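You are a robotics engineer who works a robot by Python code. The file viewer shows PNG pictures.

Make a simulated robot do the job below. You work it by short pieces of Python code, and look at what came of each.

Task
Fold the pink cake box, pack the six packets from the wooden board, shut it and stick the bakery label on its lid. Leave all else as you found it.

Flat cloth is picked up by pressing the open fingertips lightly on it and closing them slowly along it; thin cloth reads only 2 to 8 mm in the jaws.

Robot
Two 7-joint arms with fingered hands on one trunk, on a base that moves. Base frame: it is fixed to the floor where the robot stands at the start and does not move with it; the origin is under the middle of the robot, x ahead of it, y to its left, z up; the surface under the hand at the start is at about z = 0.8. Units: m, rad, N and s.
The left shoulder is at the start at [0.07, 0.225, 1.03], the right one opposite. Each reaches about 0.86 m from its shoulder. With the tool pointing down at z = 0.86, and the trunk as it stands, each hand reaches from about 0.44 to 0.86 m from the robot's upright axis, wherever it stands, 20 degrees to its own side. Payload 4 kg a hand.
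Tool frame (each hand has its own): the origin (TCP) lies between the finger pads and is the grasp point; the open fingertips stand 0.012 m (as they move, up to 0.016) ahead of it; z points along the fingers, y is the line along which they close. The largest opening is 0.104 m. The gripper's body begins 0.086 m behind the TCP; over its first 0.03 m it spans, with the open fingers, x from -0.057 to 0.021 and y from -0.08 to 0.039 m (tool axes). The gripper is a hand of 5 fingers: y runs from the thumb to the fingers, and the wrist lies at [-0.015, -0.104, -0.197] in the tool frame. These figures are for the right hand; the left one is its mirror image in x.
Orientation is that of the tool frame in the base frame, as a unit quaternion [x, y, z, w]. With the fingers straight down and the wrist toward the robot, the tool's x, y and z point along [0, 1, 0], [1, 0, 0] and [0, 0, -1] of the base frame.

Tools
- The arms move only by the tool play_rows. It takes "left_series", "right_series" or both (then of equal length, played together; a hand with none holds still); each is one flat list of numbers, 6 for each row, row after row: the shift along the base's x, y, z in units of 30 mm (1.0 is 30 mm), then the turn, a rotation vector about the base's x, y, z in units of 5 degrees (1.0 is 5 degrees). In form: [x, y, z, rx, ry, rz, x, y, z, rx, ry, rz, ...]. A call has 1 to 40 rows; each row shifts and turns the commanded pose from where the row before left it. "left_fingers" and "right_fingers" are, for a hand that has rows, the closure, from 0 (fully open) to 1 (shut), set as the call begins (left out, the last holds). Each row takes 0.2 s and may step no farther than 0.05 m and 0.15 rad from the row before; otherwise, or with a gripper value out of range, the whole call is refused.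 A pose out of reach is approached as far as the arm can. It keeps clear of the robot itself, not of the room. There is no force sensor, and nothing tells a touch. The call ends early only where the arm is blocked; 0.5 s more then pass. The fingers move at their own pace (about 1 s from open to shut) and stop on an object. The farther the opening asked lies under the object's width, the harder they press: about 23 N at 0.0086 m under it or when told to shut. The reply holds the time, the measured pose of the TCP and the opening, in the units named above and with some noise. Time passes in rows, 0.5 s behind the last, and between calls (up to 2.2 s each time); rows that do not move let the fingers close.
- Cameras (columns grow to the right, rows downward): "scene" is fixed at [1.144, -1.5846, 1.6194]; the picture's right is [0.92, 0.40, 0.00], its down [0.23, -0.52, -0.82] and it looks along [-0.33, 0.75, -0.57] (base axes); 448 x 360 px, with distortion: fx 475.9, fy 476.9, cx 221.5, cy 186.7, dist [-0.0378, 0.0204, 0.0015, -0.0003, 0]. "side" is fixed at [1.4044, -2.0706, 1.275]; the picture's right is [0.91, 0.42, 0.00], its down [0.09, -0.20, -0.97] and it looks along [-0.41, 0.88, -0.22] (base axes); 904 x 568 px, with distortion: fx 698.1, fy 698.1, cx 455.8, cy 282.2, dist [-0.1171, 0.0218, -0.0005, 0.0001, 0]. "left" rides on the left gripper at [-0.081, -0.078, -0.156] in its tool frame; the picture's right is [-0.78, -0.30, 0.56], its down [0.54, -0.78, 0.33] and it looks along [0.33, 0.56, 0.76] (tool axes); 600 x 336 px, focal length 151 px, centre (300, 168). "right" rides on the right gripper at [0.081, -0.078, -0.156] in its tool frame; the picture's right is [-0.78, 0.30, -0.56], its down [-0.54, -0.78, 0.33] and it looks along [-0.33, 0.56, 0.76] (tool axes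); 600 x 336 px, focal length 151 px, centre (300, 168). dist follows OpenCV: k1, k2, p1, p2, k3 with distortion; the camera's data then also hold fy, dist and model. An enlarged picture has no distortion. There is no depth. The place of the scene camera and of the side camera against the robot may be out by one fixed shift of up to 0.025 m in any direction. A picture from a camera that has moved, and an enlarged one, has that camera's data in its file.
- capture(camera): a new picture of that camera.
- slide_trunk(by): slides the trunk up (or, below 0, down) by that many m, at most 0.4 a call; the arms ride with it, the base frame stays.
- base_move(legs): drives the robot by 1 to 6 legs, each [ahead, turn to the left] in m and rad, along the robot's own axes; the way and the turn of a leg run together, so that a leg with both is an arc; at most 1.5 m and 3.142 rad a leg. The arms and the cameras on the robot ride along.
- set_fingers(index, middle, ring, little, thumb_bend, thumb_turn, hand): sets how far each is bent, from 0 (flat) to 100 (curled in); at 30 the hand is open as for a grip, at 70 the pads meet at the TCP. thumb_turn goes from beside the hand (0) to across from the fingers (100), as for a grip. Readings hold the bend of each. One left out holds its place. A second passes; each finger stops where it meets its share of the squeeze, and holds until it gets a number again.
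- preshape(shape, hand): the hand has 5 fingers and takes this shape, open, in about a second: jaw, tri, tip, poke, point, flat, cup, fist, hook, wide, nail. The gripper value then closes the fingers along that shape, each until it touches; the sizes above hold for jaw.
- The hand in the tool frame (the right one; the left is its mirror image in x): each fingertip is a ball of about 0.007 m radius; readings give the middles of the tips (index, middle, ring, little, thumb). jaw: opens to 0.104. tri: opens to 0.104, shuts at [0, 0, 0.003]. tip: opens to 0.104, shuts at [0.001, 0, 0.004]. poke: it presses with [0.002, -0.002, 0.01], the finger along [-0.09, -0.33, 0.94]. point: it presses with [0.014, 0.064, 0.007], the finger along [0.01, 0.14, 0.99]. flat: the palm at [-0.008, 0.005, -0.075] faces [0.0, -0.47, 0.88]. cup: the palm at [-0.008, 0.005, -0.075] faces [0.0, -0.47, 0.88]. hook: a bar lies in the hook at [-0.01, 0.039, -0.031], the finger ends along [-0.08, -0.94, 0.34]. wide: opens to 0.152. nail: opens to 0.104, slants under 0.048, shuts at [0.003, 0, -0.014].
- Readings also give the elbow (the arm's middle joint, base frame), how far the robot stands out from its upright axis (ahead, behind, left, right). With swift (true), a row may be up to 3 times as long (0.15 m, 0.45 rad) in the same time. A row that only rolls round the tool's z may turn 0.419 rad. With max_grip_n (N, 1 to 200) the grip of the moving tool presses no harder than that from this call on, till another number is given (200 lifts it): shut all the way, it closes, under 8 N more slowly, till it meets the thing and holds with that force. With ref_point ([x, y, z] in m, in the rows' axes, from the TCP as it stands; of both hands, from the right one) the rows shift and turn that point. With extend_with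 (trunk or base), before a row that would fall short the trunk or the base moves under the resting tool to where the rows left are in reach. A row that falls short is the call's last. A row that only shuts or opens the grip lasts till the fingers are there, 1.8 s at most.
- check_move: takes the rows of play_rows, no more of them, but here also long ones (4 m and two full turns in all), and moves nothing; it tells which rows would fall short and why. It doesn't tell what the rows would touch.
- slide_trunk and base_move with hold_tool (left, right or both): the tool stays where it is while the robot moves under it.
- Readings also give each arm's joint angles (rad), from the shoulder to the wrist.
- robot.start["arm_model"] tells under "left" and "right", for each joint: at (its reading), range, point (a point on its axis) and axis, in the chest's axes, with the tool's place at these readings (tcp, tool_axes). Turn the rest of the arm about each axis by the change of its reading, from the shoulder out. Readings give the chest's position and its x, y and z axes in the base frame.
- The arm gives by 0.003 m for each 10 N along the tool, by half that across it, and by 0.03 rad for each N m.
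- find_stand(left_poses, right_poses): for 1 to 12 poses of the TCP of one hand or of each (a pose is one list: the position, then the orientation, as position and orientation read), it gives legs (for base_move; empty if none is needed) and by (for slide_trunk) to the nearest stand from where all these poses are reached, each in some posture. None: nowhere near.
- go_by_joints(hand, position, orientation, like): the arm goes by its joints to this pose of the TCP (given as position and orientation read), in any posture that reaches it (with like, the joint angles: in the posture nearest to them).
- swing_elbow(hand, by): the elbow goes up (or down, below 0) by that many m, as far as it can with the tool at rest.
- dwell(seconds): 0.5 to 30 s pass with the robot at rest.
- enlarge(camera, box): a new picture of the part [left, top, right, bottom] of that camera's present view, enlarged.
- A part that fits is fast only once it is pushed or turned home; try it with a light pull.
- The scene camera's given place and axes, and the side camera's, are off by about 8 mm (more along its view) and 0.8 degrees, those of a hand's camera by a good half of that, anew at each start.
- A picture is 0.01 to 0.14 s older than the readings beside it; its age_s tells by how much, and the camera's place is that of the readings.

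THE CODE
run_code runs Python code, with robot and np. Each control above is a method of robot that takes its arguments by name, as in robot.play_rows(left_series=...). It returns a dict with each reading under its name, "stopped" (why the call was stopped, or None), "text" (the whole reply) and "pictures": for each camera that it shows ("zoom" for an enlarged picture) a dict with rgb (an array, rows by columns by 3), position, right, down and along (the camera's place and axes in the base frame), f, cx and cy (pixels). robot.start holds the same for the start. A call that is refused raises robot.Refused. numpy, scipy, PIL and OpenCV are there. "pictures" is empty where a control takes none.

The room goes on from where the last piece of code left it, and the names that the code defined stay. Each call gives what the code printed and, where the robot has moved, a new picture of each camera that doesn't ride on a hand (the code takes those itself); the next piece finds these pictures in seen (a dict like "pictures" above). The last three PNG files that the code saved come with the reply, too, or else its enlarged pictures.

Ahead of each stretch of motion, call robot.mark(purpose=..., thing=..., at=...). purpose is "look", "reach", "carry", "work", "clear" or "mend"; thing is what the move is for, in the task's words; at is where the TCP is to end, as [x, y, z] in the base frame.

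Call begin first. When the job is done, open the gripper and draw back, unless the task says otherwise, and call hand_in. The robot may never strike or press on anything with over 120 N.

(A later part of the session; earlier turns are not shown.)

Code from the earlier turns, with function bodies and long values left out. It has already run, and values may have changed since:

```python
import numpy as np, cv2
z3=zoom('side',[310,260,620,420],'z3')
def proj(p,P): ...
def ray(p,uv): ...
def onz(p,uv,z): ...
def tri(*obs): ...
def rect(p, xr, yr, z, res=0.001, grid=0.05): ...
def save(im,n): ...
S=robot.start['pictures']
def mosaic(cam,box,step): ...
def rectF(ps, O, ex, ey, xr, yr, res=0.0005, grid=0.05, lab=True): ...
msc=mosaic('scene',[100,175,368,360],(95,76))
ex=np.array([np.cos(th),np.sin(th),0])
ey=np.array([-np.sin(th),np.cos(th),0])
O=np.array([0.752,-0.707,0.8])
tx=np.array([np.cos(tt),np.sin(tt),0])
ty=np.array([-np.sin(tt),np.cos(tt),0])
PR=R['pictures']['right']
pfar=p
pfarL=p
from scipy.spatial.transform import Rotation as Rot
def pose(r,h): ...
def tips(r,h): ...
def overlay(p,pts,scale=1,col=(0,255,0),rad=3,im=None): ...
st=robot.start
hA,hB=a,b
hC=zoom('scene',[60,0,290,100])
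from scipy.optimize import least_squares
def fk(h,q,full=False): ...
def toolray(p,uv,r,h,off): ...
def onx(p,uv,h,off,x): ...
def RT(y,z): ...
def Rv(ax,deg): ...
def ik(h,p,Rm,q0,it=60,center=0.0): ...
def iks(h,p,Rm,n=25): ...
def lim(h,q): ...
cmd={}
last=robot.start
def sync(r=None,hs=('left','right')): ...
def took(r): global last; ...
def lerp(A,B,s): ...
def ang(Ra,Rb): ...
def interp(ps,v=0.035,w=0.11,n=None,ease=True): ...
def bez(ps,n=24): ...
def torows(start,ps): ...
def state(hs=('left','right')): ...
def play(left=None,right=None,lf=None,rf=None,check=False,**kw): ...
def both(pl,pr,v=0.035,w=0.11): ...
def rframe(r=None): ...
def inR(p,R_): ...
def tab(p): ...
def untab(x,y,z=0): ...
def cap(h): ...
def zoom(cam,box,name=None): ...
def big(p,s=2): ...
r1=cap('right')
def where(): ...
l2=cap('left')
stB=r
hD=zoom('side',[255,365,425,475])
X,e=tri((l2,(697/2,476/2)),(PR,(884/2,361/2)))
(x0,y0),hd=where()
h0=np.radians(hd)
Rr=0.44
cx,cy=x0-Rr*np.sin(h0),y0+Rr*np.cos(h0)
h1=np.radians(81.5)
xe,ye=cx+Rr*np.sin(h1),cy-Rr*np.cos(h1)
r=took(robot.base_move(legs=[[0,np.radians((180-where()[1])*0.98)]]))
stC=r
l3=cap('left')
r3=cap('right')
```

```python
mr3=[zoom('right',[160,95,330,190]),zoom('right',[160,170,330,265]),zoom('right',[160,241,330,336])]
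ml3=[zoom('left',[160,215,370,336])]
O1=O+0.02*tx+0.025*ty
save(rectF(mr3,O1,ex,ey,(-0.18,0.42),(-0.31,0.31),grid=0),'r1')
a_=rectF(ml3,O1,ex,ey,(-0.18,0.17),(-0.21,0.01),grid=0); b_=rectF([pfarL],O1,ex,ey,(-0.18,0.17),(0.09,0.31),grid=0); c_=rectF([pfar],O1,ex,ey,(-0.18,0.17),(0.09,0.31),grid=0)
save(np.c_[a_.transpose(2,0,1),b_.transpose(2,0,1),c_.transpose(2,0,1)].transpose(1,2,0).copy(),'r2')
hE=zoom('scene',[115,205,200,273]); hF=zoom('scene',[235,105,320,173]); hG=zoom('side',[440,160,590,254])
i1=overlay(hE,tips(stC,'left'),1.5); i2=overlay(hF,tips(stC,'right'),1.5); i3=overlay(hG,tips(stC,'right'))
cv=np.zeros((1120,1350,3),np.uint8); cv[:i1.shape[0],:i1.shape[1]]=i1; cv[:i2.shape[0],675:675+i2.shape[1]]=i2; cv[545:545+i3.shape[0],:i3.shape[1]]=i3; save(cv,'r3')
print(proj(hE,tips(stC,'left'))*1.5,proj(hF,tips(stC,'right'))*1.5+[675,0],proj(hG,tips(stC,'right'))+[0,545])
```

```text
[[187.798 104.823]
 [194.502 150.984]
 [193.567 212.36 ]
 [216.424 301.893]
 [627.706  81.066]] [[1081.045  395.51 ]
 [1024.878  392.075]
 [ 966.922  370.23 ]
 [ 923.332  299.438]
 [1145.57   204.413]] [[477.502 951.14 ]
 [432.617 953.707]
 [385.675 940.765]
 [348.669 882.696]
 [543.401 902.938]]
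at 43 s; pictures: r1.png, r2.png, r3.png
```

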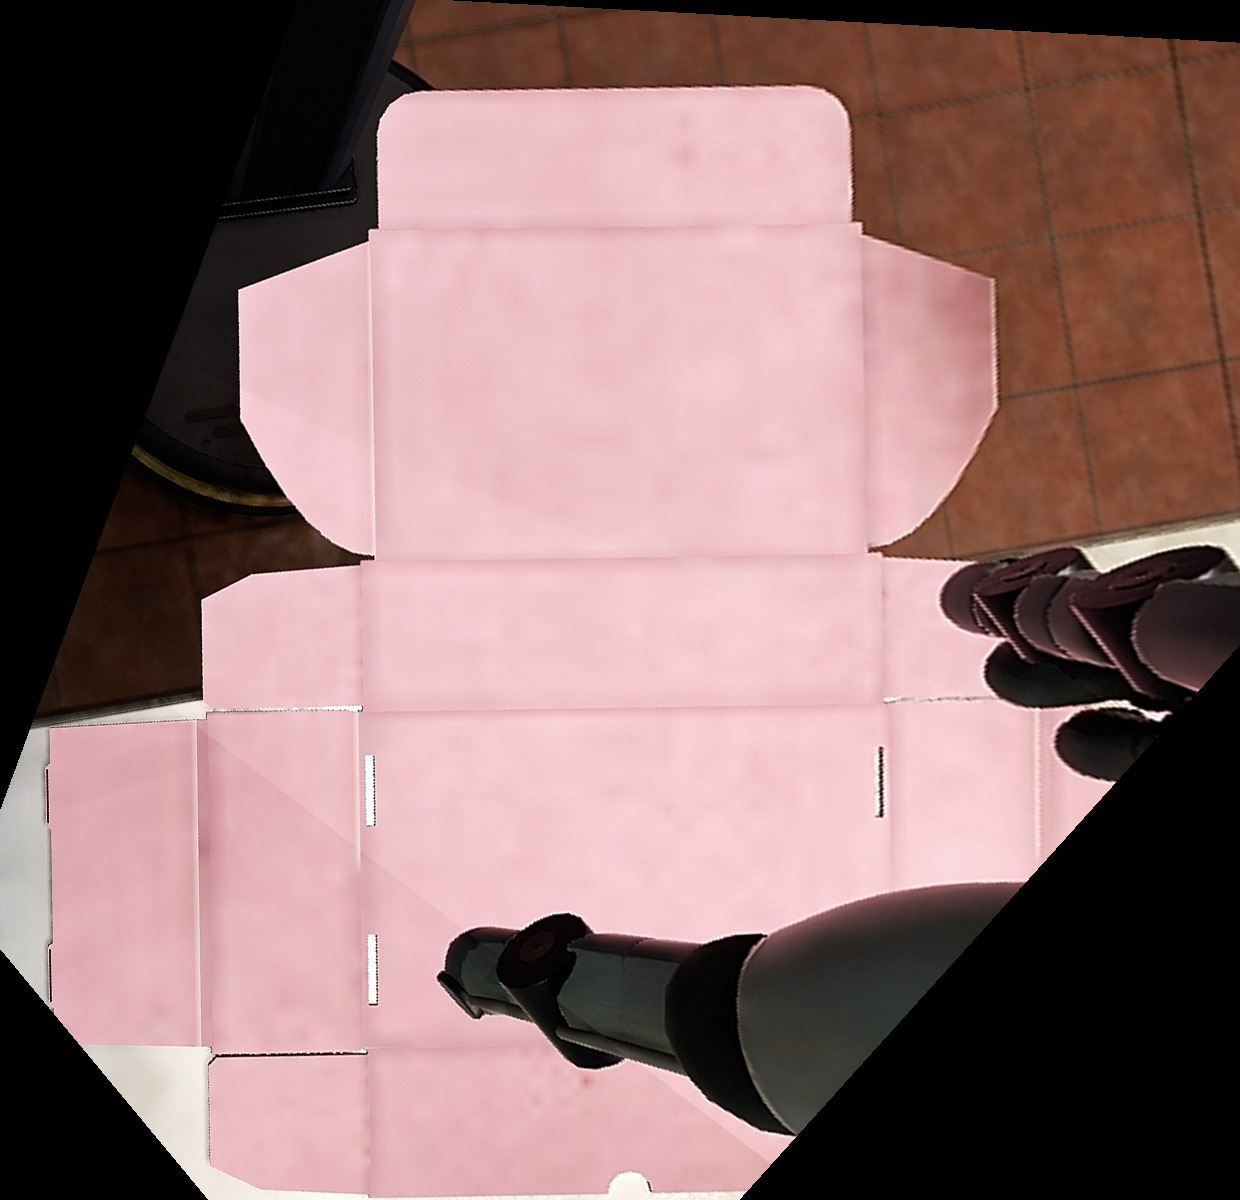

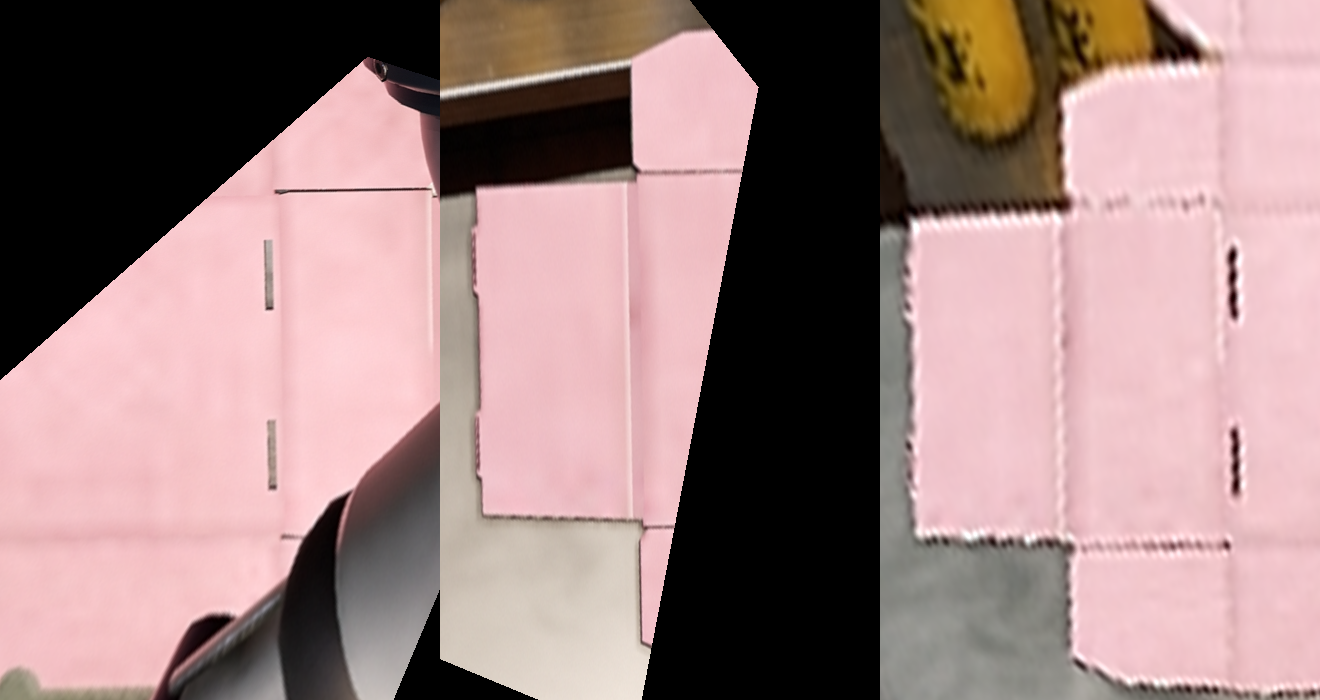

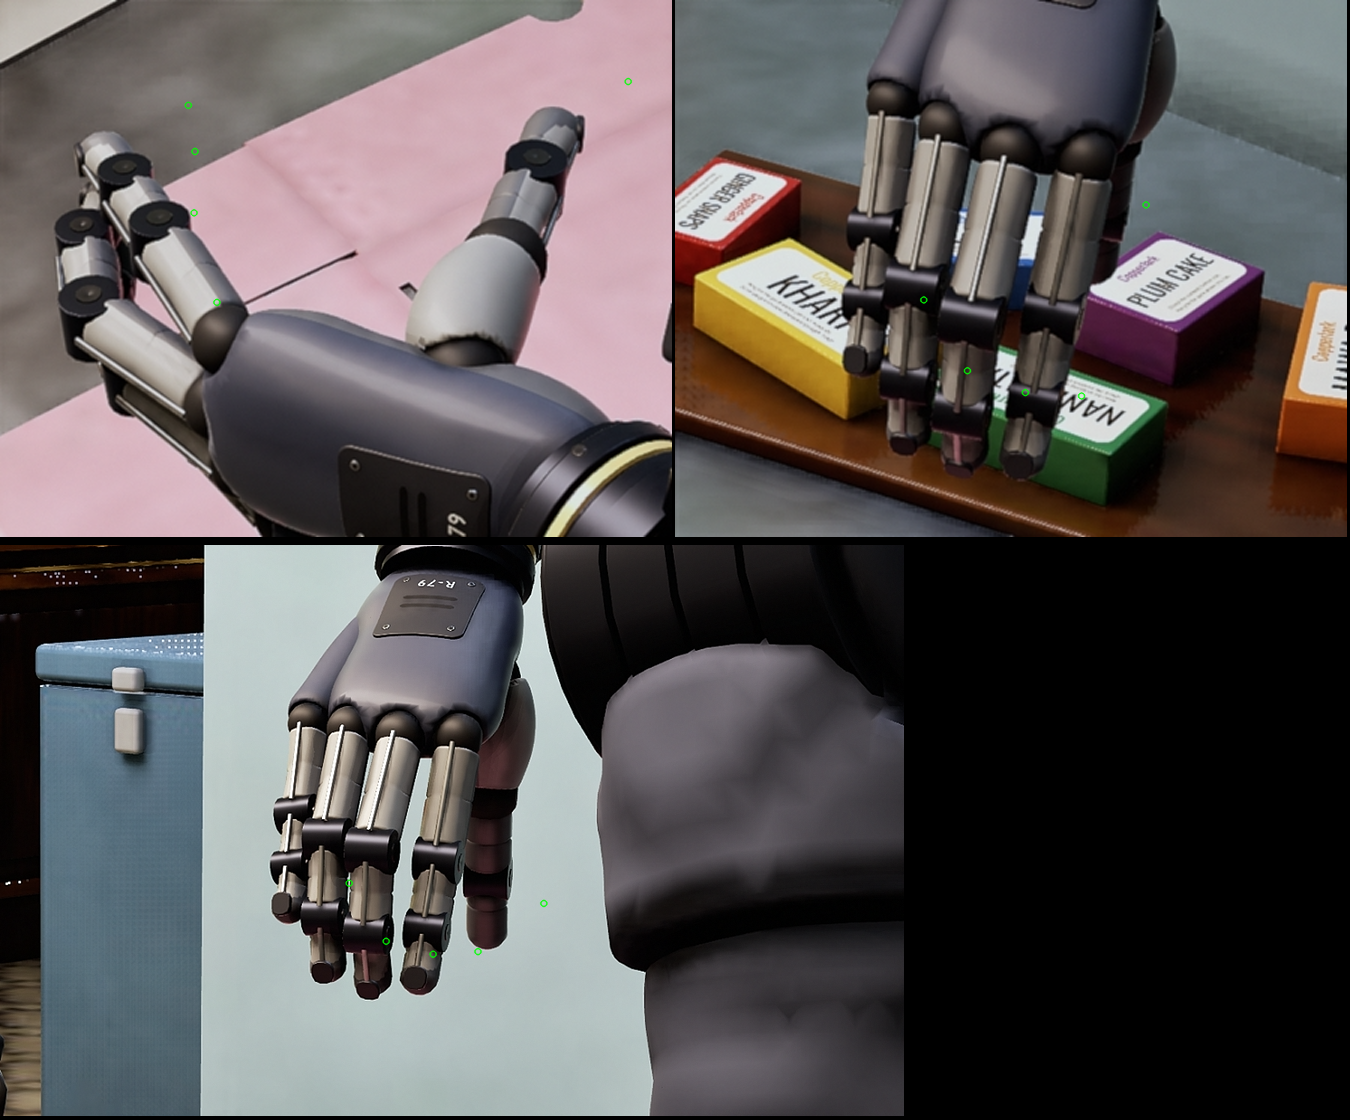

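```python
def Cm(p): return np.stack([p['right'],p['down'],p['along']],1)
def orth(M): U,_,V=np.linalg.svd(M); return U@V
def camdir(p,uv): return Cm(p).T@ray(p,uv)[1]
def rp(Oo,px,x1,y1,res=0.0005): return Oo+ex*(x1-px[1]*res)+ey*(y1-px[0]*res)
def dirto(p,P): d=Cm(p).T@(P-p['position']); return d/np.linalg.norm(d)
views={'scene':(S['scene'],'scene',O,0.42,0.31),'side':(S['side'],'side',O,0.42,0.31),'r3':(mr3[0],'right',O1,0.42,0.31),'l3':(ml3[0],'left',O1,0.17,0.01),'l0':(pfarL,'left',O1,0.17,0.31),'r0':(pfar,'right',O1,0.17,0.31)}
F={'A':dict(scene=(56,682),side=(65,682),r3=(51,728),l0=(37,186),r0=(30,222)),
'B':dict(scene=(54,993),side=(68,989),l0=(43,515),r0=(37,537)),
'C':dict(scene=(1186,682),side=(1188,678)),'D':dict(scene=(1186,996),side=(1191,987)),
'S1':dict(scene=(369,749),side=(376,747),r3=(370,790),r0=(353,283)),'S2':dict(scene=(369,927),side=(379,922),r3=(373,969),r0=(355,461)),
'S3':dict(scene=(871,750),side=(875,745),r3=(880,782),l3=(269,274.5)),'S4':dict(scene=(871,928),side=(878,921),l3=(272,454.5)),
'W1':dict(scene=(250,250),side=(254,250),r3=(238,290)),'W2':dict(scene=(994,250),side=(992,247),r3=(994,279)),
'L1':dict(scene=(381,191),side=(385,189),r3=(369,230)),'L2':dict(scene=(866,192),side=(865,190),r3=(862,222)),
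'E1':dict(scene=(206,557),side=(211,559),r3=(202,600),l0=(192,63),r0=(183,96)),'E2':dict(scene=(205,1119),side=(221,1112),r3=(211,1165),l0=(201,643),r0=(193,657)),
'N':dict(scene=(620,1134),side=(631,1125),r3=(629,1172),l3=(18,667)),'G':dict(scene=(878,668),side=(886,664),r3=(885,701),l3=(275,192))}
names=list(F); free=['W1','W2','L1','L2']
OBS=[]
for n in names:
    for v,px in F[n].items():
        p,cam,Oo,x1,y1=views[v]; OBS.append((v,cam,p,dirto(p,rp(Oo,px,x1,y1)),n))
TIP=[]
def addtip(p,cam,r,h,lst,sc=1,off=(0,0)):
    T=tips(r,h)
    for i,uv in lst: TIP.append((cam,p,camdir(p,(np.array(uv,float)-off)/sc),T[i],id(r)))
addtip(hA,'side',st,'right',[(4,(335,490)),(3,(466,466))]); addtip(hB,'side',st,'left',[(4,(340,488)),(0,(527,498))])
addtip(hC,'scene',st,'right',[(4,(291,446))],3); addtip(hC,'scene',st,'left',[(4,(1029,322)),(0,(1211,354))],3)
addtip(hD,'side',stB,'left',[(0,(762,285)),(1,(770,368)),(2,(770,441)),(3,(738,468)),(4,(131,377))])
addtip(hE,'scene',stC,'left',[(0,(103,156)),(4,(551,132))],1.5); addtip(hF,'scene',stC,'right',[(0,(1025,453)),(1,(964,452)),(2,(909,430)),(3,(864,354))],1.5,(675,0))
addtip(hG,'side',stC,'right',[(0,(421,973)),(1,(372,977)),(2,(328,963)),(3,(289,904)),(4,(487,928))],1,(0,545))
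T=tips(stC,'right')
for i,px in ((4,(480,965)),(0,(975,597)),(1,(1018,675)),(2,(1090,745))): TIP.append(('right',mr3[0],dirto(mr3[0],rp(O1,px,0.42,0.31)),T[i],0))
cams=['scene','side','left','right']; hv=['r3','l3','l0','r0']
def corr(p,c,extra=None):
    M=orth(Cm(p)); pos=p['position']+M@c[:3]; M2=M@Rot.from_rotvec(c[3:]).as_matrix()
    if extra is not None: pos=pos+extra[:3]; M2=Rot.from_rotvec(extra[3:]).as_matrix()@M2
    return pos,M2
def unpack(x):
    return {c:x[6*i:6*i+6] for i,c in enumerate(cams)},x[24:27],x[27],{v:x[28+6*i:34+6*i] for i,v in enumerate(hv)},{n:x[52+3*i:55+3*i] for i,n in enumerate(names)}
def res(x,pr=False):
    C,sh,zt,E,P=unpack(x); o=[]
    for c in cams:
        if c in('scene','side'): o+=list((orth(Cm(S[c]))@C[c][:3]-sh)/0.007)+list(C[c][3:]/0.009)
        else: o+=list(C[c][:3]/0.003)+list(C[c][3:]/0.005)
    o+=list(sh/0.015)
    for v in hv: o+=list(E[v][:3]/0.0006)+list(E[v][3:]/0.0015)
    for n in names: o.append((P[n][2]-zt)/(0.003 if n in free else 0.0003))
    for v,cam,p,d,n in OBS:
        pos,M=corr(p,C[cam],E.get(v)); w=M.T@(P[n]-pos); e=np.cross(w,d); o+=list(e/(0.0012 if v=='r0' else 0.0005))
        if pr and np.linalg.norm(e)>0.001: print(v,n,np.linalg.norm(e))
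    for cam,p,d,X,_ in TIP:
        pos,M=corr(p,C[cam]); w=M.T@(X-pos); e=np.cross(w,d); o+=list(e/0.0012)
        if pr: print('tip',cam,round(np.linalg.norm(e)*1000,1),end='; ')
    return np.array(o)
x0=np.r_[np.zeros(27),0.8,np.zeros(24),np.concatenate([rp(O1,F[n]['scene'],0.42,0.31) for n in names])]
sol=least_squares(res,x0,x_scale=0.005); CAL,sh,zt,E,P=unpack(sol.x); res(sol.x,True)
cov=np.linalg.inv(sol.jac.T@sol.jac); print('\nzt',zt,np.sqrt(cov[27,27]),sh,sol.cost)
for c in cams: print(c,CAL[c][:3]*1000,np.degrees(CAL[c][3:]))
Ob=(P['S1']+P['S2']+P['S3']+P['S4'])/4; dv=P['A']+P['B']-P['C']-P['D']; thb=np.arctan2(dv[1],dv[0])-np.pi/2
print(Ob,tab(Ob),np.degrees(thb)); Bm=Rv([0,0,1],np.degrees(thb))
for n in names: print(n,((P[n]-Ob)@Bm*1000).round(1))
```

```text
l0 A 0.0013129388651562232
r0 A 0.0012145297352916312
side G 0.0011400653148455496
tip side 0.8; tip side 0.9; tip side 1.7; tip side 0.7; tip scene 1.4; tip scene 1.4; tip scene 2.1; tip side 0.3; tip side 1.2; tip side 0.8; tip side 0.3; tip side 1.1; tip scene 1.1; tip scene 1.7; tip scene 1.3; tip scene 1.6; tip scene 1.9; tip scene 0.6; tip side 1.4; tip side 0.2; tip side 1.0; tip side 0.5; tip side 1.0; tip right 0.5; tip right 0.5; tip right 1.1; tip right 0.9; 
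zt 0.802300956551763 0.00050816564444853 [0.011 0.019 0.004] 40.8186369068206
scene [ 19.793 -17.802  10.299] [-0.129 -0.033 -0.559]
side [18.505 -2.745  9.376] [ 0.229  0.147 -0.053]
left [3.224 0.853 6.861] [-0.037  0.437  0.476]
right [-1.525  1.053 -1.743] [-0.262  0.178  0.239]
[ 0.763 -0.679  0.802] [ 0.944 -0.391] -27.790080506257844
A [ 78.2 285.1   0.2]
B [-77.9 285.4  -0. ]
C [  78.3 -285.2   -0. ]
D [ -78.1 -284.9   -0. ]
S1 [ 44.6 126.7   0. ]
S2 [-44.4 126.6   0. ]
S3 [  44.6 -126.7    0. ]
S4 [ -44.7 -126.6   -0. ]
W1 [294.2 188.3  -1.1]
W2 [ 294.1 -187.9   -1. ]
L1 [323.5 122.5  -1.8]
L2 [ 323.3 -123.2   -1.2]
E1 [140.2 209.1  -0.1]
E2 [-140.8  208.9   -0. ]
N [-147.8    0.3   -0.1]
G [  84.9 -130.6   -0.3]
at 43 s; pictures: none, as the robot has not moved
```

```python
def fix(p,cam):
    if p.get('fixed'): return p
    q=dict(p); pos,M=corr(p,CAL[cam]); q['position']=pos; q['right'],q['down'],q['along']=M[:,0],M[:,1],M[:,2]; q['fixed']=True; q['cam']=cam; return q
def cap(h): return fix(robot.capture(camera=h)['pictures'][h],h)
def zoom(cam,box,name=None):
    p=fix(robot.enlarge(camera=cam,box=[int(round(x)) for x in box])['pictures']['zoom'],cam)
    if name: save(p['rgb'],name)
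    return p
def zoomat(cam,P,size,base=None):
    b=base or cap(cam); h,w=b['rgb'].shape[:2]; c=proj(b,np.array(P)); z=max(0.05,(np.array(P)-b['position'])@b['along'])
    W=min(w,max(w/6,size*b['f']/z)); H=W*h/w
    x=np.clip(c[0]-W/2,0,w-W); y=np.clip(c[1]-H/2,0,h-H); return zoom(cam,[x,y,x+W,y+H])
# hinged box model, box frame u,v,w; s=+1 is +v
def hinge(pt,axis,deg):
    Rm=Rv(axis,deg) if deg else np.eye(3); T=np.eye(4); T[:3,:3]=Rm; T[:3,3]=np.array(pt)-Rm@np.array(pt); return T
ANG0=dict(F=0,B=0,L=0,T=0,eF1=0,eF2=0,eB1=0,eB2=0,S1=0,S2=0,P1=0,P2=0,I1=0,I2=0,W1=0,W2=0)
def panels(A):
    A={**ANG0,**A}; out={}; z=0.0
    def put(n,T,poly): q=np.c_[np.array(poly),np.zeros(len(poly)),np.ones(len(poly))]; out[n]=(q@T.T)[:,:3]
    I=np.eye(4); put('base',I,[(-.085,-.1325),(.085,-.1325),(.085,.1325),(-.085,.1325)])
    TF=hinge([-.085,0,0],[0,1,0],A['F']); put('F',TF,[(-.085,-.13),(-.085,.13),(-.1595,.13),(-.1595,-.13)])
    TB=hinge([.085,0,0],[0,-1,0],A['B']); put('B',TB,[(.085,-.13),(.085,.13),(.1595,.13),(.1595,-.13)])
    TL=TB@hinge([.1595,0,0],[0,-1,0],A['L']); put('L',TL,[(.1595,-.1225),(.1595,.1225),(.3245,.1225),(.3245,-.1225)])
    TT=TL@hinge([.3245,0,0],[0,-1,0],A['T']); put('T',TT,[(.3245,-.118),(.3245,.118),(.374,.118),(.388,.112),(.394,.098),(.394,-.098),(.388,-.112),(.374,-.118)])
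    for k,s in (('1',1),('2',-1)):
        ear=[(.086,.13),(.086,.205),(.090,.209),(.1405,.209),(.153,.184),(.157,.13)]
        put('eF'+k,TF@hinge([0,s*.13,0],[s,0,0],A['eF'+k]),[(-u,s*v) for u,v in ear])
        put('eB'+k,TB@hinge([0,s*.13,0],[s,0,0],A['eB'+k]),[(u,s*v) for u,v in ear])
        TS=hinge([0,s*.1325,0],[s,0,0],A['S'+k]); put('S'+k,TS,[(-.085,s*.1325),(.085,s*.1325),(.085,s*.2065),(-.085,s*.2065)])
        TP=TS@hinge([0,s*.2065,0],[s,0,0],A['P'+k]); put('P'+k,TP,[(-.083,s*.2065),(.083,s*.2065),(.083,s*.213),(-.083,s*.213)])
        TI=TP@hinge([0,s*.213,0],[s,0,0],A['I'+k]); put('I'+k,TI,[(-.0815,s*.213),(.0815,s*.213),(.078,s*.285),(-.078,s*.285)])
        put('W'+k,TL@hinge([0,s*.1215,0],[s,0,0],A['W'+k]),[(u,s*v) for u,v in [(.1615,.1225),(.163,.133),(.169,.144),(.18,.156),(.193,.167),(.231,.188),(.294,.188),(.318,.1225)]])
    return out
class Box:
    def __init__(s,o,yaw,A=None): s.o=np.array([o[0],o[1],0.8015]); s.yaw=yaw; s.A=dict(A or {})
    @property
    def R(s): return Rv([0,0,1],s.yaw)
    def W(s,p): return s.o+np.array(p,float)@s.R.T
    def loc(s,P): return (np.array(P,float)-s.o)@s.R
    def pose(s,p,R_): return (s.W(p),s.R@R_)
    def polys(s,**A): return {n:s.W(q) for n,q in panels({**s.A,**A}).items()}
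def draw(p,bx,scale=1,im=None,col=(0,255,0),only=None,**A):
    if im is None: im=cv2.resize(p['rgb'],None,fx=scale,fy=scale,interpolation=cv2.INTER_CUBIC).copy()
    for n,q in bx.polys(**A).items():
        if only and n not in only: continue
        if ((q-p['position'])@p['along']).min()<0.02: continue
        cv2.polylines(im,[((proj(p,q)*scale+(scale-1)/2)*16).round().astype(np.int32)],True,col,1,cv2.LINE_AA,4)
    return im
BX=Box(Ob,np.degrees(thb))
save(draw(fix(z3,'side'),BX),'r1')
Sf={k:fix(S[k],k) for k in ('scene','side')}
save(rectF([Sf['side'],Sf['scene']]+[fix(m,'scene') for m in msc],[0,0,0.8],tx,ty,(0.35,1.4),(-1.0,0.35),res=0.00115,grid=0.1),'r2')
```

```text
at 43 s; pictures: r1.png, r2.png
```

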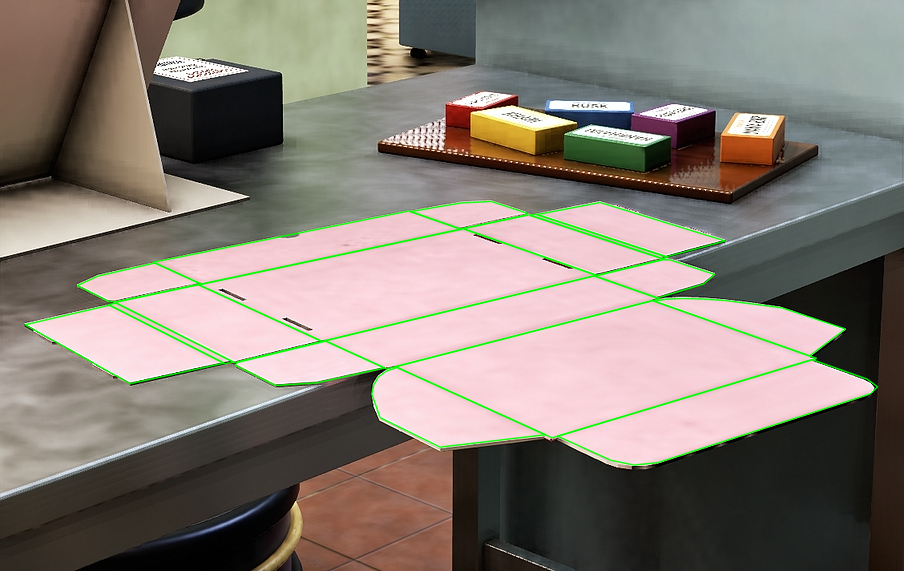

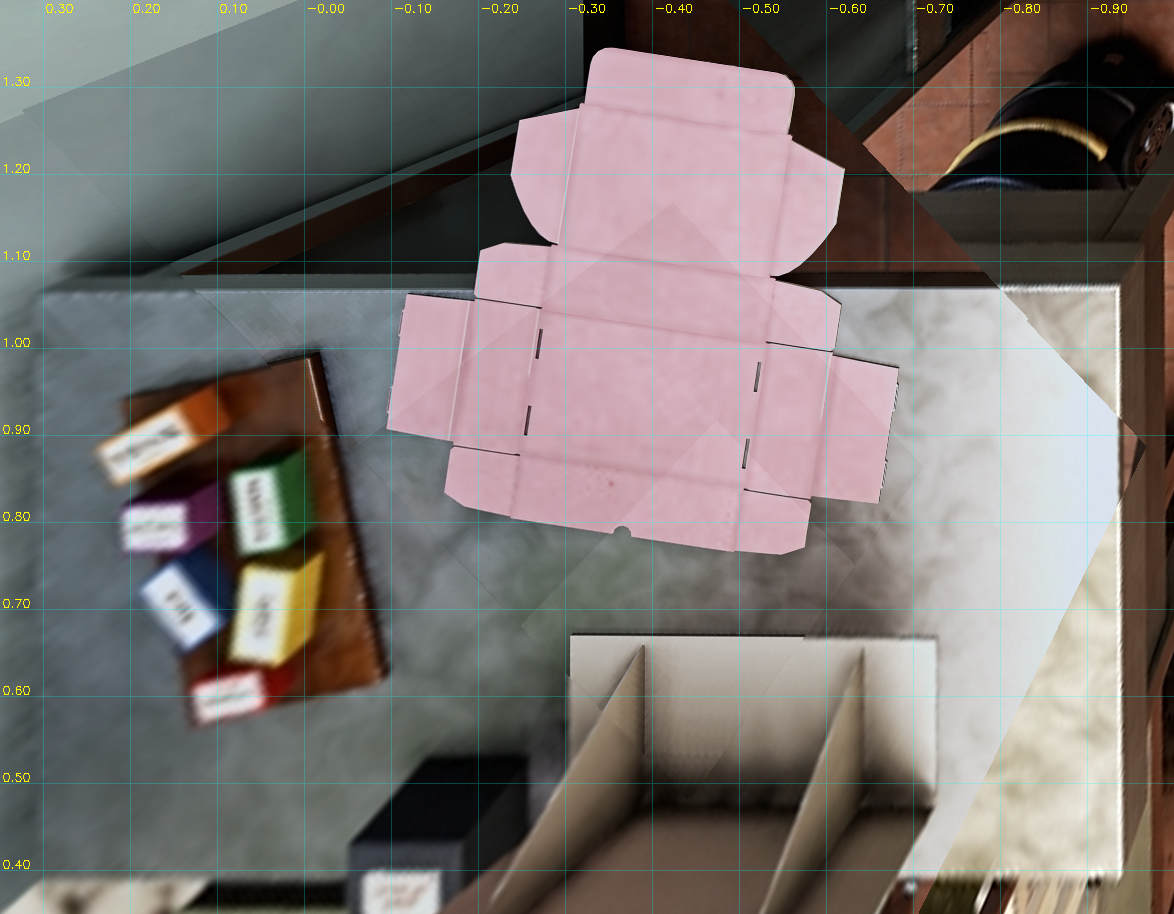

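```python
robot.mark(purpose='reach',thing='pink cake box',at=[0.76,-0.68,0.79])
r=took(robot.set_fingers(index=0,middle=0,ring=0,little=0,thumb_bend=0,thumb_turn=100,hand='right'))
print(r['right_bend'],np.array(r['right_fingertips']))
p=zoomat('side',pose(r,'right')[0]+[0,0,0.06],0.4); save(overlay(p,tips(r,'right')),'r1')
```

```text
[17.0, 8.0, 1.0, 22.0, 0.0, 95.0] [[ 0.01   0.077 -0.006]
 [-0.011  0.096 -0.011]
 [-0.032  0.096 -0.021]
 [-0.048  0.062 -0.022]
 [ 0.001 -0.078 -0.007]]
at 44 s; pictures: scene, side, r1.png
```

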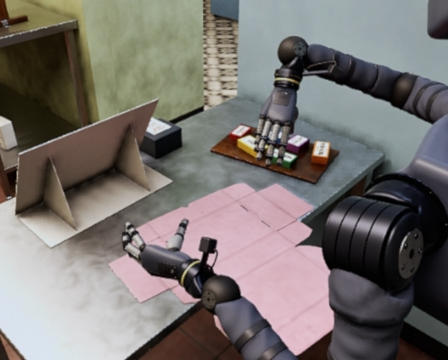

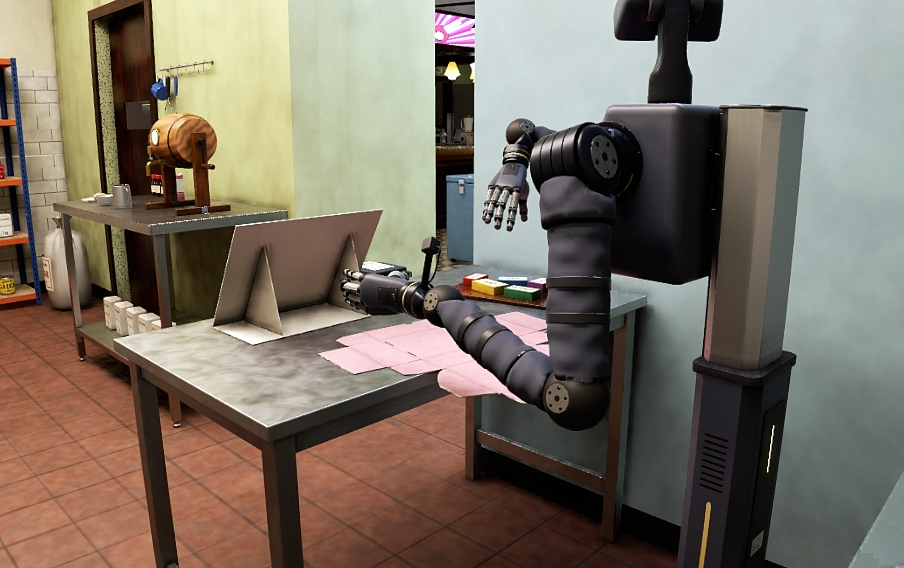

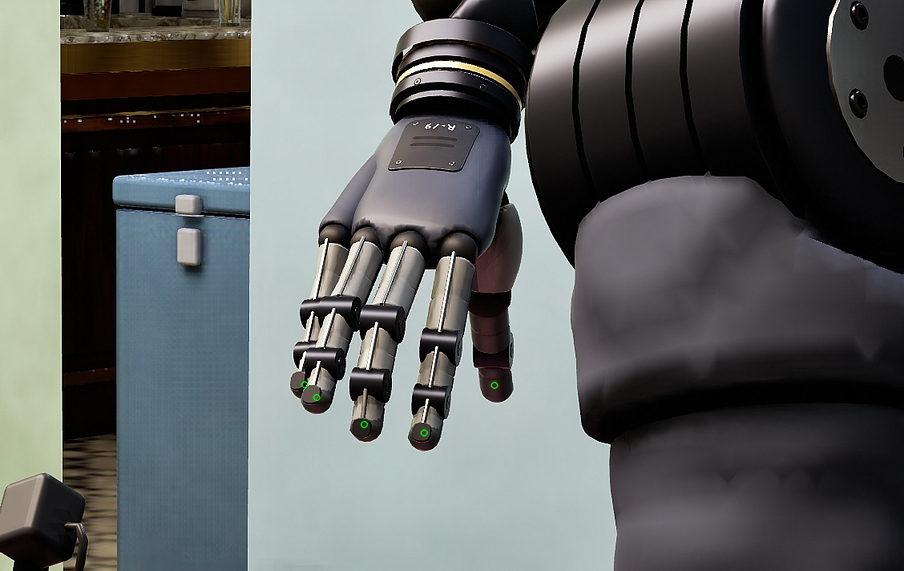

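```python
def handsph(h,p,R_,T=None):
    m=np.array([1,1,1.]) if h=='right' else np.array([-1,1,1.])
    T=np.array(last[h+'_fingertips'] if T is None else T,float)*(m if T is None else 1)
    K=np.array([[.012,.032,-.080],[-.010,.036,-.083],[-.029,.028,-.082],[-.047,.018,-.083]]); Ls=[.088,.099,.093,.075]; out=[];lab=[]
    for i in range(4):
        c=T[i]-K[i]; L_=np.linalg.norm(c); b=np.sqrt(max(Ls[i]**2-L_**2,0))*0.43; n=np.cross([-1,0,0],c); n/=np.linalg.norm(n)
        if i==0: b=min(b,0.003) if L_>0.08 else b
        for s in np.linspace(0,1,9): out.append(np.r_[K[i]+c*s+n*b*4*s*(1-s),0.007 if s==1 else 0.0085]); lab.append('f%d'%i+('tip' if s>0.85 else ''))
    Kt=np.array([.003,-.029,-.096])
    for s in np.linspace(0,1,10): out.append(np.r_[Kt+(T[4]-Kt)*s,0.007 if s==1 else np.interp(s,[0,0.35,0.5,1],[0.015,0.015,0.010,0.008])]); lab.append('th'+('tip' if s>0.85 else ''))
    for x,y1 in ((.006,.024),(-.012,.027),(-.028,.02),(-.042,.012)):
        for s in np.linspace(0,1,6): out.append(np.r_[x*(0.6+0.4*s)-0.006*(1-s),-.04+(y1+.04)*s,-.122+.035*s,0.022-0.008*s]); lab.append('palm')
    for s in np.linspace(0,1,4): out.append(np.r_[-.015,-.06-.044*s,-.14-.057*s,0.043]); lab.append('wrist')
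    out.append([.085,-.085,-.165,0.026]); lab.append('cam'); out.append([.05,-.08,-.16,0.015]); lab.append('cam')
    out=np.array(out); return p+(out[:,:3]*m)@R_.T,out[:,3],lab
def dpoly(P,q):
    n=np.cross(q[1]-q[0],q[2]-q[0]); n/=np.linalg.norm(n); h=(P-q[0])@n; Pp=P-np.outer(h,n); ins=np.ones(len(P),bool); de=np.full(len(P),9.)
    for a,b in zip(q,np.roll(q,-1,0)):
        e=b-a; ins&=(np.cross(e,Pp-a)@n)>=-1e-9; t=np.clip((P-a)@e/(e@e),0,1); de=np.minimum(de,np.linalg.norm(P-a-np.outer(t,e),axis=1))
    return np.where(ins,np.abs(h),de)-0.001
XE=1.068
def clear(h,ps,bx,T=None,thr=0.006,**A):
    P,r,lab=handsph(h,*ps,T); out={}
    for n,q in bx.polys(**A).items():
        d=dpoly(P,q)-r
        for l in set(lab):
            dm=d[[x==l for x in lab]].min()
            if dm<thr: out[n+':'+l]=round(dm*1000)
    dx=np.maximum(P@tx-XE,0); dz=np.maximum(P[:,2]-0.8,0); d=np.hypot(dx,dz)-r
    if d.min()<thr: out['table:'+lab[d.argmin()]]=round(d.min()*1000)
    return out
def hh(pl,pr,Tl=None,Tr=None):
    a,ra,la=handsph('left',*pl,Tl); b,rb,lb=handsph('right',*pr,Tr); d=np.linalg.norm(a[:,None]-b[None],axis=2)-ra[:,None]-rb[None]; i,j=np.unravel_index(d.argmin(),d.shape); return round(d.min()*1000),la[i],lb[j]
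Rh=Rv([0,0,1],35)@RT([0,-1,0],[0,0,-1])
Rh=Rh@Rv([0,1,0],12)
print(Rh, 'camera at',Rh@[.081,-.078,-.156])
hov=BX.pose([-0.012,0.008,0.035],Rh)
path=interp(bez([cmd['right'],(hov[0]+[0,0,0.1],hov[1]),hov])); play(right=path,check=True)
r=play(right=path); print(r['right_bend'],np.array(r['right_fingertips']),BX.loc(tips(r,'right')))
```

```text
[[ 0.801  0.574  0.17 ]
 [ 0.561 -0.819  0.119]
 [ 0.208  0.    -0.978]] camera at [-0.006  0.091  0.169]
9 rows: right hand would fall short: row 8, 9 (row 8: the arm is stretched; short by 0.022 m and 0.0 rad; the last pose is in reach with the trunk moved by -0.1 m; with extend_with the robot looks for a place from which the rows are in reach)
right fingertips at the last pose, as now bent (base frame): [[0.774, -0.741, 0.844], [0.755, -0.762, 0.845], [0.732, -0.766, 0.852], [0.712, -0.734, 0.848], [0.747, -0.589, 0.843]]
right pos [ 0.763 -0.661  0.877] err mm [ 7.5  5.5 40.8] rot [-0.   0.8  0.1] w 0.1604 q [ 1.31 -0.22 -1.35  0.06  1.87 -1.66 -1.76] elb [ 0.993 -0.614  1.146]
[0.0, 0.0, 0.0, 0.0, 2.0, 95.0] [[ 0.011  0.097 -0.024]
 [-0.011  0.105 -0.019]
 [-0.033  0.098 -0.024]
 [-0.054  0.077 -0.038]
 [ 0.001 -0.078 -0.007]] [[ 0.053 -0.059  0.101]
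 [ 0.041 -0.078  0.093]
 [ 0.018 -0.084  0.093]
 [-0.012 -0.081  0.102]
 [-0.053  0.08   0.083]]
at 47 s; pictures: scene, side
```

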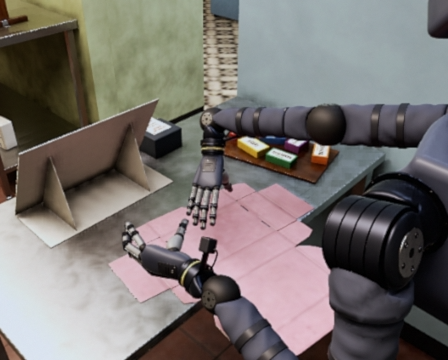

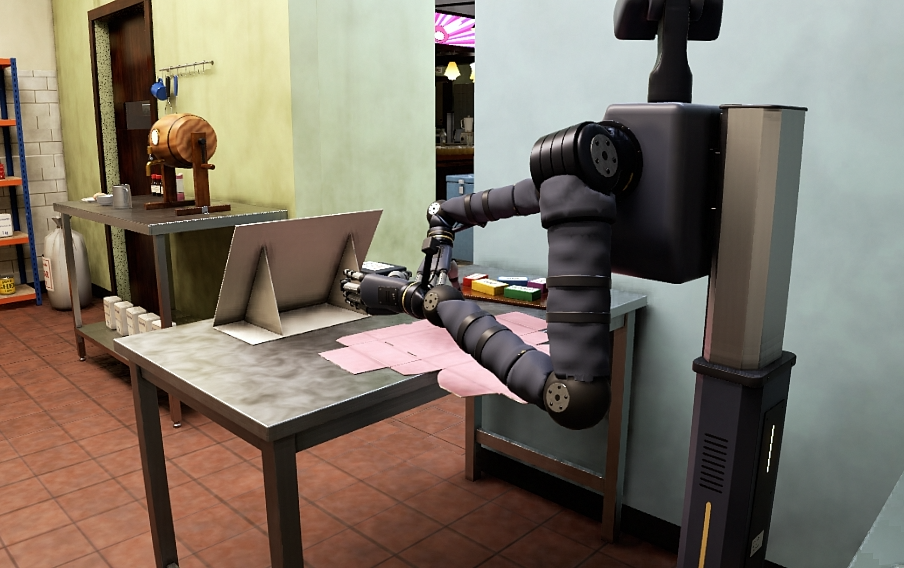

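```python
def go(left=None,right=None,**kw):
    r=play(left,right,check=True)
    if 'every row is in reach' not in r['text']: print('NOT PLAYED'); return None
    return play(left,right,**kw)
sync(hs=['right'])
TR=np.array(last['right_fingertips'])
def holdpose(bx,c,off,lean,press,T=TR):
    a,b=T[4],T[1]; d=(b-a)/np.linalg.norm(b-a); z=np.array([0,0,1.]); Rt=RT(d,z-d*(z@d))   # contact frame in tool axes
    Rc=Rv([0,0,1],off)@RT([0,-1,0],[0,0,-1])@Rv([0,1,0],lean); R_=Rc@Rt.T
    return bx.pose(np.array([c[0],c[1],0.0008+0.007-press])-R_@((a+b)/2),R_)
def simq(h,ps,q=None,pr=2):
    q=np.array(last[h+'_joint angles'] if q is None else q); o,Q=rframe(); zc=last['chest position'][2]
    for i,(p,R_) in enumerate(ps):
        q,e,pts=ik(h,Q.T@(p-o)-[0,0,zc],Q.T@R_,q,center=0.1,it=30)
        if i%pr==0 or i==len(ps)-1: print(i,q.round(2),round(e,3),round(lim(h,q),2),'elb',pts[3]+[0,0,zc],'wr',pts[5]+[0,0,zc],round(np.linalg.norm(pts[5]-pts[1]),3))
    return q
YF=160.8
def bxat(s):
    yaw=BX.yaw+s*((YF-360)-BX.yaw); x=np.interp(s,[0,0.25,0.475,1],[0.944,0.99,1.02,1.03]); return Box(untab(x,-0.391),yaw)
for off in (25,):
    ps=[holdpose(bxat(s),(-0.015,0.0),off,np.interp(s,[0,0.2,0.475,1],[-11,-11,11,11]),0.004) for s in np.linspace(0,1,11)]
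    simq('right',ps,q=[1.0,0.1,-1.0,0.8,1.5,-1.3,-1.4],pr=1)
    for s in np.linspace(0,1,11):
        Pq=np.concatenate(list(bxat(s).polys(B=0 if s<0.5 else 75).values())); tq=np.array([tab(x) for x in Pq]); print(round(s,1),tq[:,0].min().round(3),tq[:,1].max().round(3),end=' | ')
```

```text
0 [ 0.95  0.17 -1.05  0.93  1.4  -1.21 -1.52] 0.0 0.57 elb [ 0.342 -0.263  1.038] wr [ 0.6   -0.094  0.997] 0.59
1 [ 0.86  0.3  -1.08  1.24  1.23 -1.07 -1.04] 0.0 0.7 elb [ 0.318 -0.306  1.019] wr [ 0.549 -0.099  0.997] 0.544
2 [ 0.78  0.38 -1.11  1.48  0.95 -1.   -0.54] 0.0 0.78 elb [ 0.297 -0.331  1.006] wr [ 0.498 -0.094  0.997] 0.501
3 [ 0.72  0.4  -1.08  1.57  0.84 -1.05 -0.14] 0.0 0.8 elb [ 0.282 -0.338  0.995] wr [ 0.475 -0.094  0.998] 0.481
4 [ 0.65  0.43 -1.04  1.67  0.72 -1.07  0.24] 0.0 0.83 elb [ 0.263 -0.346  0.983] wr [ 0.45  -0.098  0.995] 0.46
5 [ 0.55  0.44 -1.01  1.77  0.54 -1.1   0.62] 0.0 0.75 elb [ 0.239 -0.349  0.967] wr [ 0.418 -0.096  0.99 ] 0.437
6 [ 0.48  0.37 -1.    1.83  0.26 -1.24  0.96] 0.0 0.69 elb [ 0.223 -0.33   0.948] wr [ 0.388 -0.069  0.99 ] 0.423
7 [ 0.4   0.26 -0.97  1.83  0.02 -1.42  1.21] 0.0 0.58 elb [ 0.207 -0.295  0.929] wr [ 0.367 -0.036  0.99 ] 0.422
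8 [ 0.33  0.11 -0.92  1.78 -0.21 -1.59  1.39] 0.0 0.42 elb [ 0.187 -0.246  0.913] wr [0.357 0.002 0.99 ] 0.433
9 [ 0.26 -0.06 -0.84  1.69 -0.44 -1.71  1.53] 0.0 0.3 elb [ 0.167 -0.189  0.908] wr [0.359 0.041 0.99 ] 0.456
10 [ 0.23 -0.23 -0.75  1.55 -0.64 -1.79  1.69] 0.0 0.17 elb [ 0.157 -0.135  0.916] wr [0.372 0.076 0.99 ] 0.485
0.0 0.765 -0.098 | 0.1 0.745 -0.1 | 0.2 0.73 -0.129 | 0.3 0.711 -0.165 | 0.4 0.715 -0.201 | 0.5 0.73 -0.222 | 0.6 0.729 -0.181 | 0.7 0.753 -0.151 | 0.8 0.801 -0.112 | 0.9 0.839 -0.096 | 1.0 0.865 -0.106 |
at 47 s; pictures: none, as the robot has not moved
```

```python
h0=holdpose(BX,(-0.015,0),25,-11,-0.015); h1=holdpose(BX,(-0.015,0),25,-11,0.003)
path=interp([cmd['right'],h0],ease=False)+interp([h0,h1],v=0.007,ease=False)
r=go(right=path); print(r['right_bend'],np.array(r['right_fingertips'])-TR,BX.loc(tips(r,'right')))
```

```text
7 rows: every row is in reach
right fingertips at the last pose, as now bent (base frame): [[0.769, -0.758, 0.807], [0.746, -0.768, 0.805], [0.726, -0.761, 0.815], [0.708, -0.742, 0.834], [0.757, -0.583, 0.805]]
right pos [ 0.753 -0.661  0.795] err mm [ 1.5 -3.4  1.1] rot [-0.1 -0.1 -0.2] w 0.1612 q [ 1.06  0.21 -1.33  0.94  1.64 -1.08 -1.48] elb [ 1.067 -0.488  1.066]
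[0.0, 0.0, 0.0, 1.0, 0.0, 95.0] [[ 0.     0.     0.   ]
 [-0.     0.001  0.   ]
 [ 0.     0.     0.   ]
 [ 0.001 -0.001  0.   ]
 [-0.001  0.    -0.002]] [[ 0.042 -0.068  0.007]
 [ 0.027 -0.087  0.006]
 [ 0.005 -0.089  0.015]
 [-0.019 -0.08   0.034]
 [-0.051  0.081  0.007]]
at 49 s; pictures: scene, side
```

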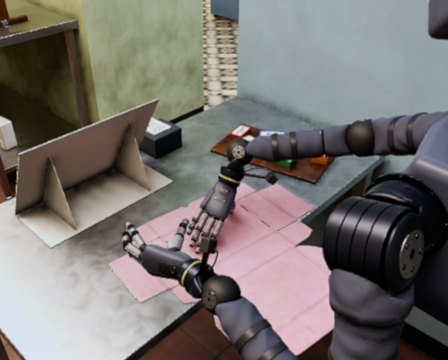

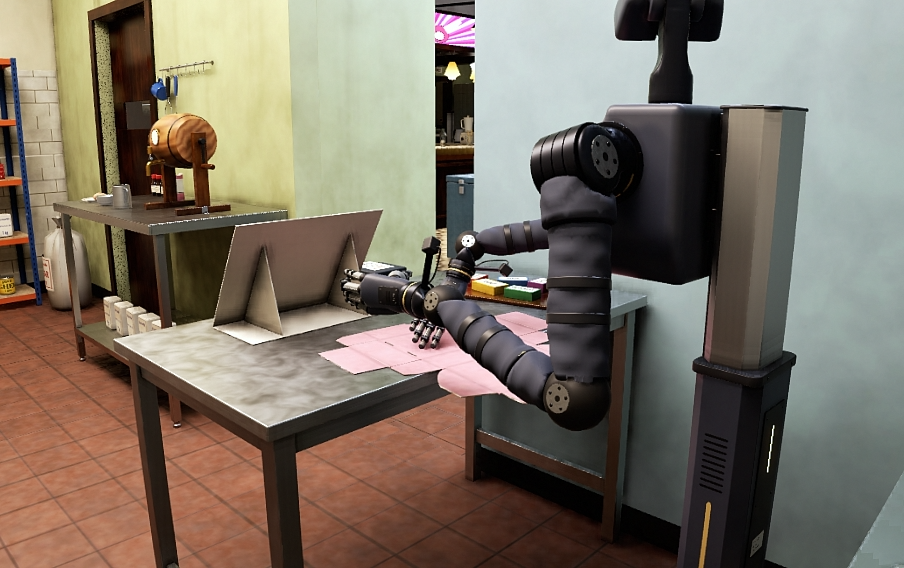

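```python
robot.mark(purpose='work',thing='pink cake box',at=list(untab(1.02,-0.391,0.8)))
lean_s=lambda s: np.interp(s,[0,0.2,0.475,1],[-11,-11,11,11])
ps=[cmd['right']]+[holdpose(bxat(s),(-0.015,0),25,lean_s(s),0.004) for s in np.linspace(0,0.2,9)]
r=go(right=interp(ps,w=0.09)); print(r['right_bend'],np.array(r['right_fingertips'])-TR,bxat(0.2).loc(tips(r,'right')))
p=zoom('scene',[90,150,370,360]); save(draw(p,bxat(0.2),2.5),'r1')
```

```text
8 rows: every row is in reach
right fingertips at the last pose, as now bent (base frame): [[0.761, -0.76, 0.806], [0.736, -0.756, 0.805], [0.723, -0.738, 0.814], [0.721, -0.711, 0.832], [0.849, -0.607, 0.806]]
right pos [ 0.802 -0.672  0.796] err mm [ 1.3 -4.   2.9] rot [-0.4  0.1 -0.1] w 0.1566 q [ 1.    0.44 -1.43  1.49  1.09 -0.82 -0.38] elb [ 1.118 -0.43   1.053]
[0.0, 0.0, 0.0, 1.0, 14.0, 100.0] [[ 0.     0.     0.   ]
 [-0.005 -0.     0.001]
 [ 0.     0.     0.   ]
 [ 0.001 -0.001  0.   ]
 [-0.012  0.005  0.001]] [[ 0.044 -0.066  0.008]
 [ 0.024 -0.086  0.007]
 [ 0.007 -0.087  0.017]
 [-0.018 -0.078  0.035]
 [-0.058  0.072  0.007]]
at 51 s; pictures: scene, side, r1.png
```

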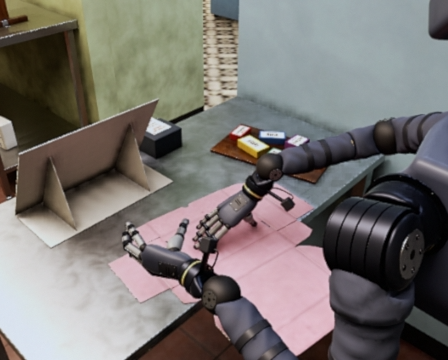

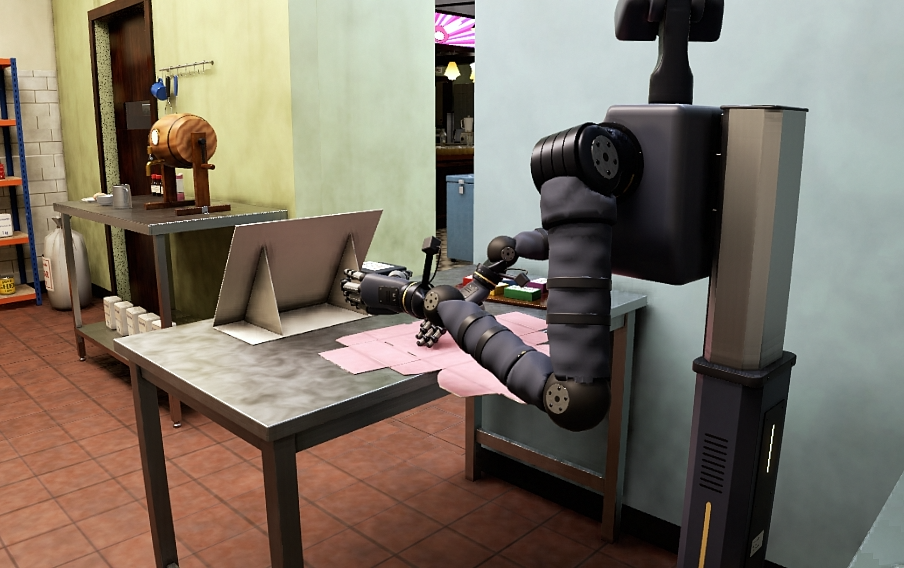

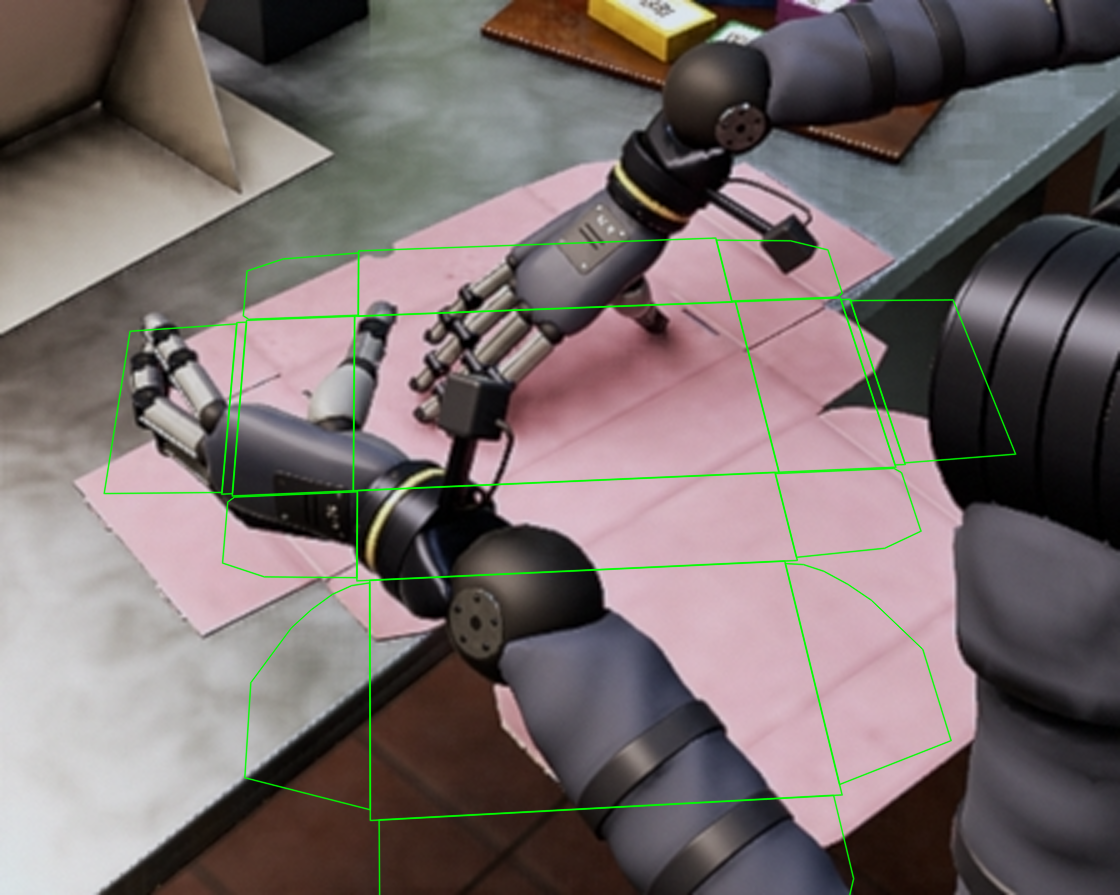

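```python
p=zoom('side',[310,315,460,410]); save(draw(p,BX),'r1')
p=zoom('scene',[235,170,325,242]); save(draw(p,BX,2),'r2')
p=cap('right'); save(draw(p,BX,2),'r3')
```

```text
at 51 s; pictures: r1.png, r2.png, r3.png
```

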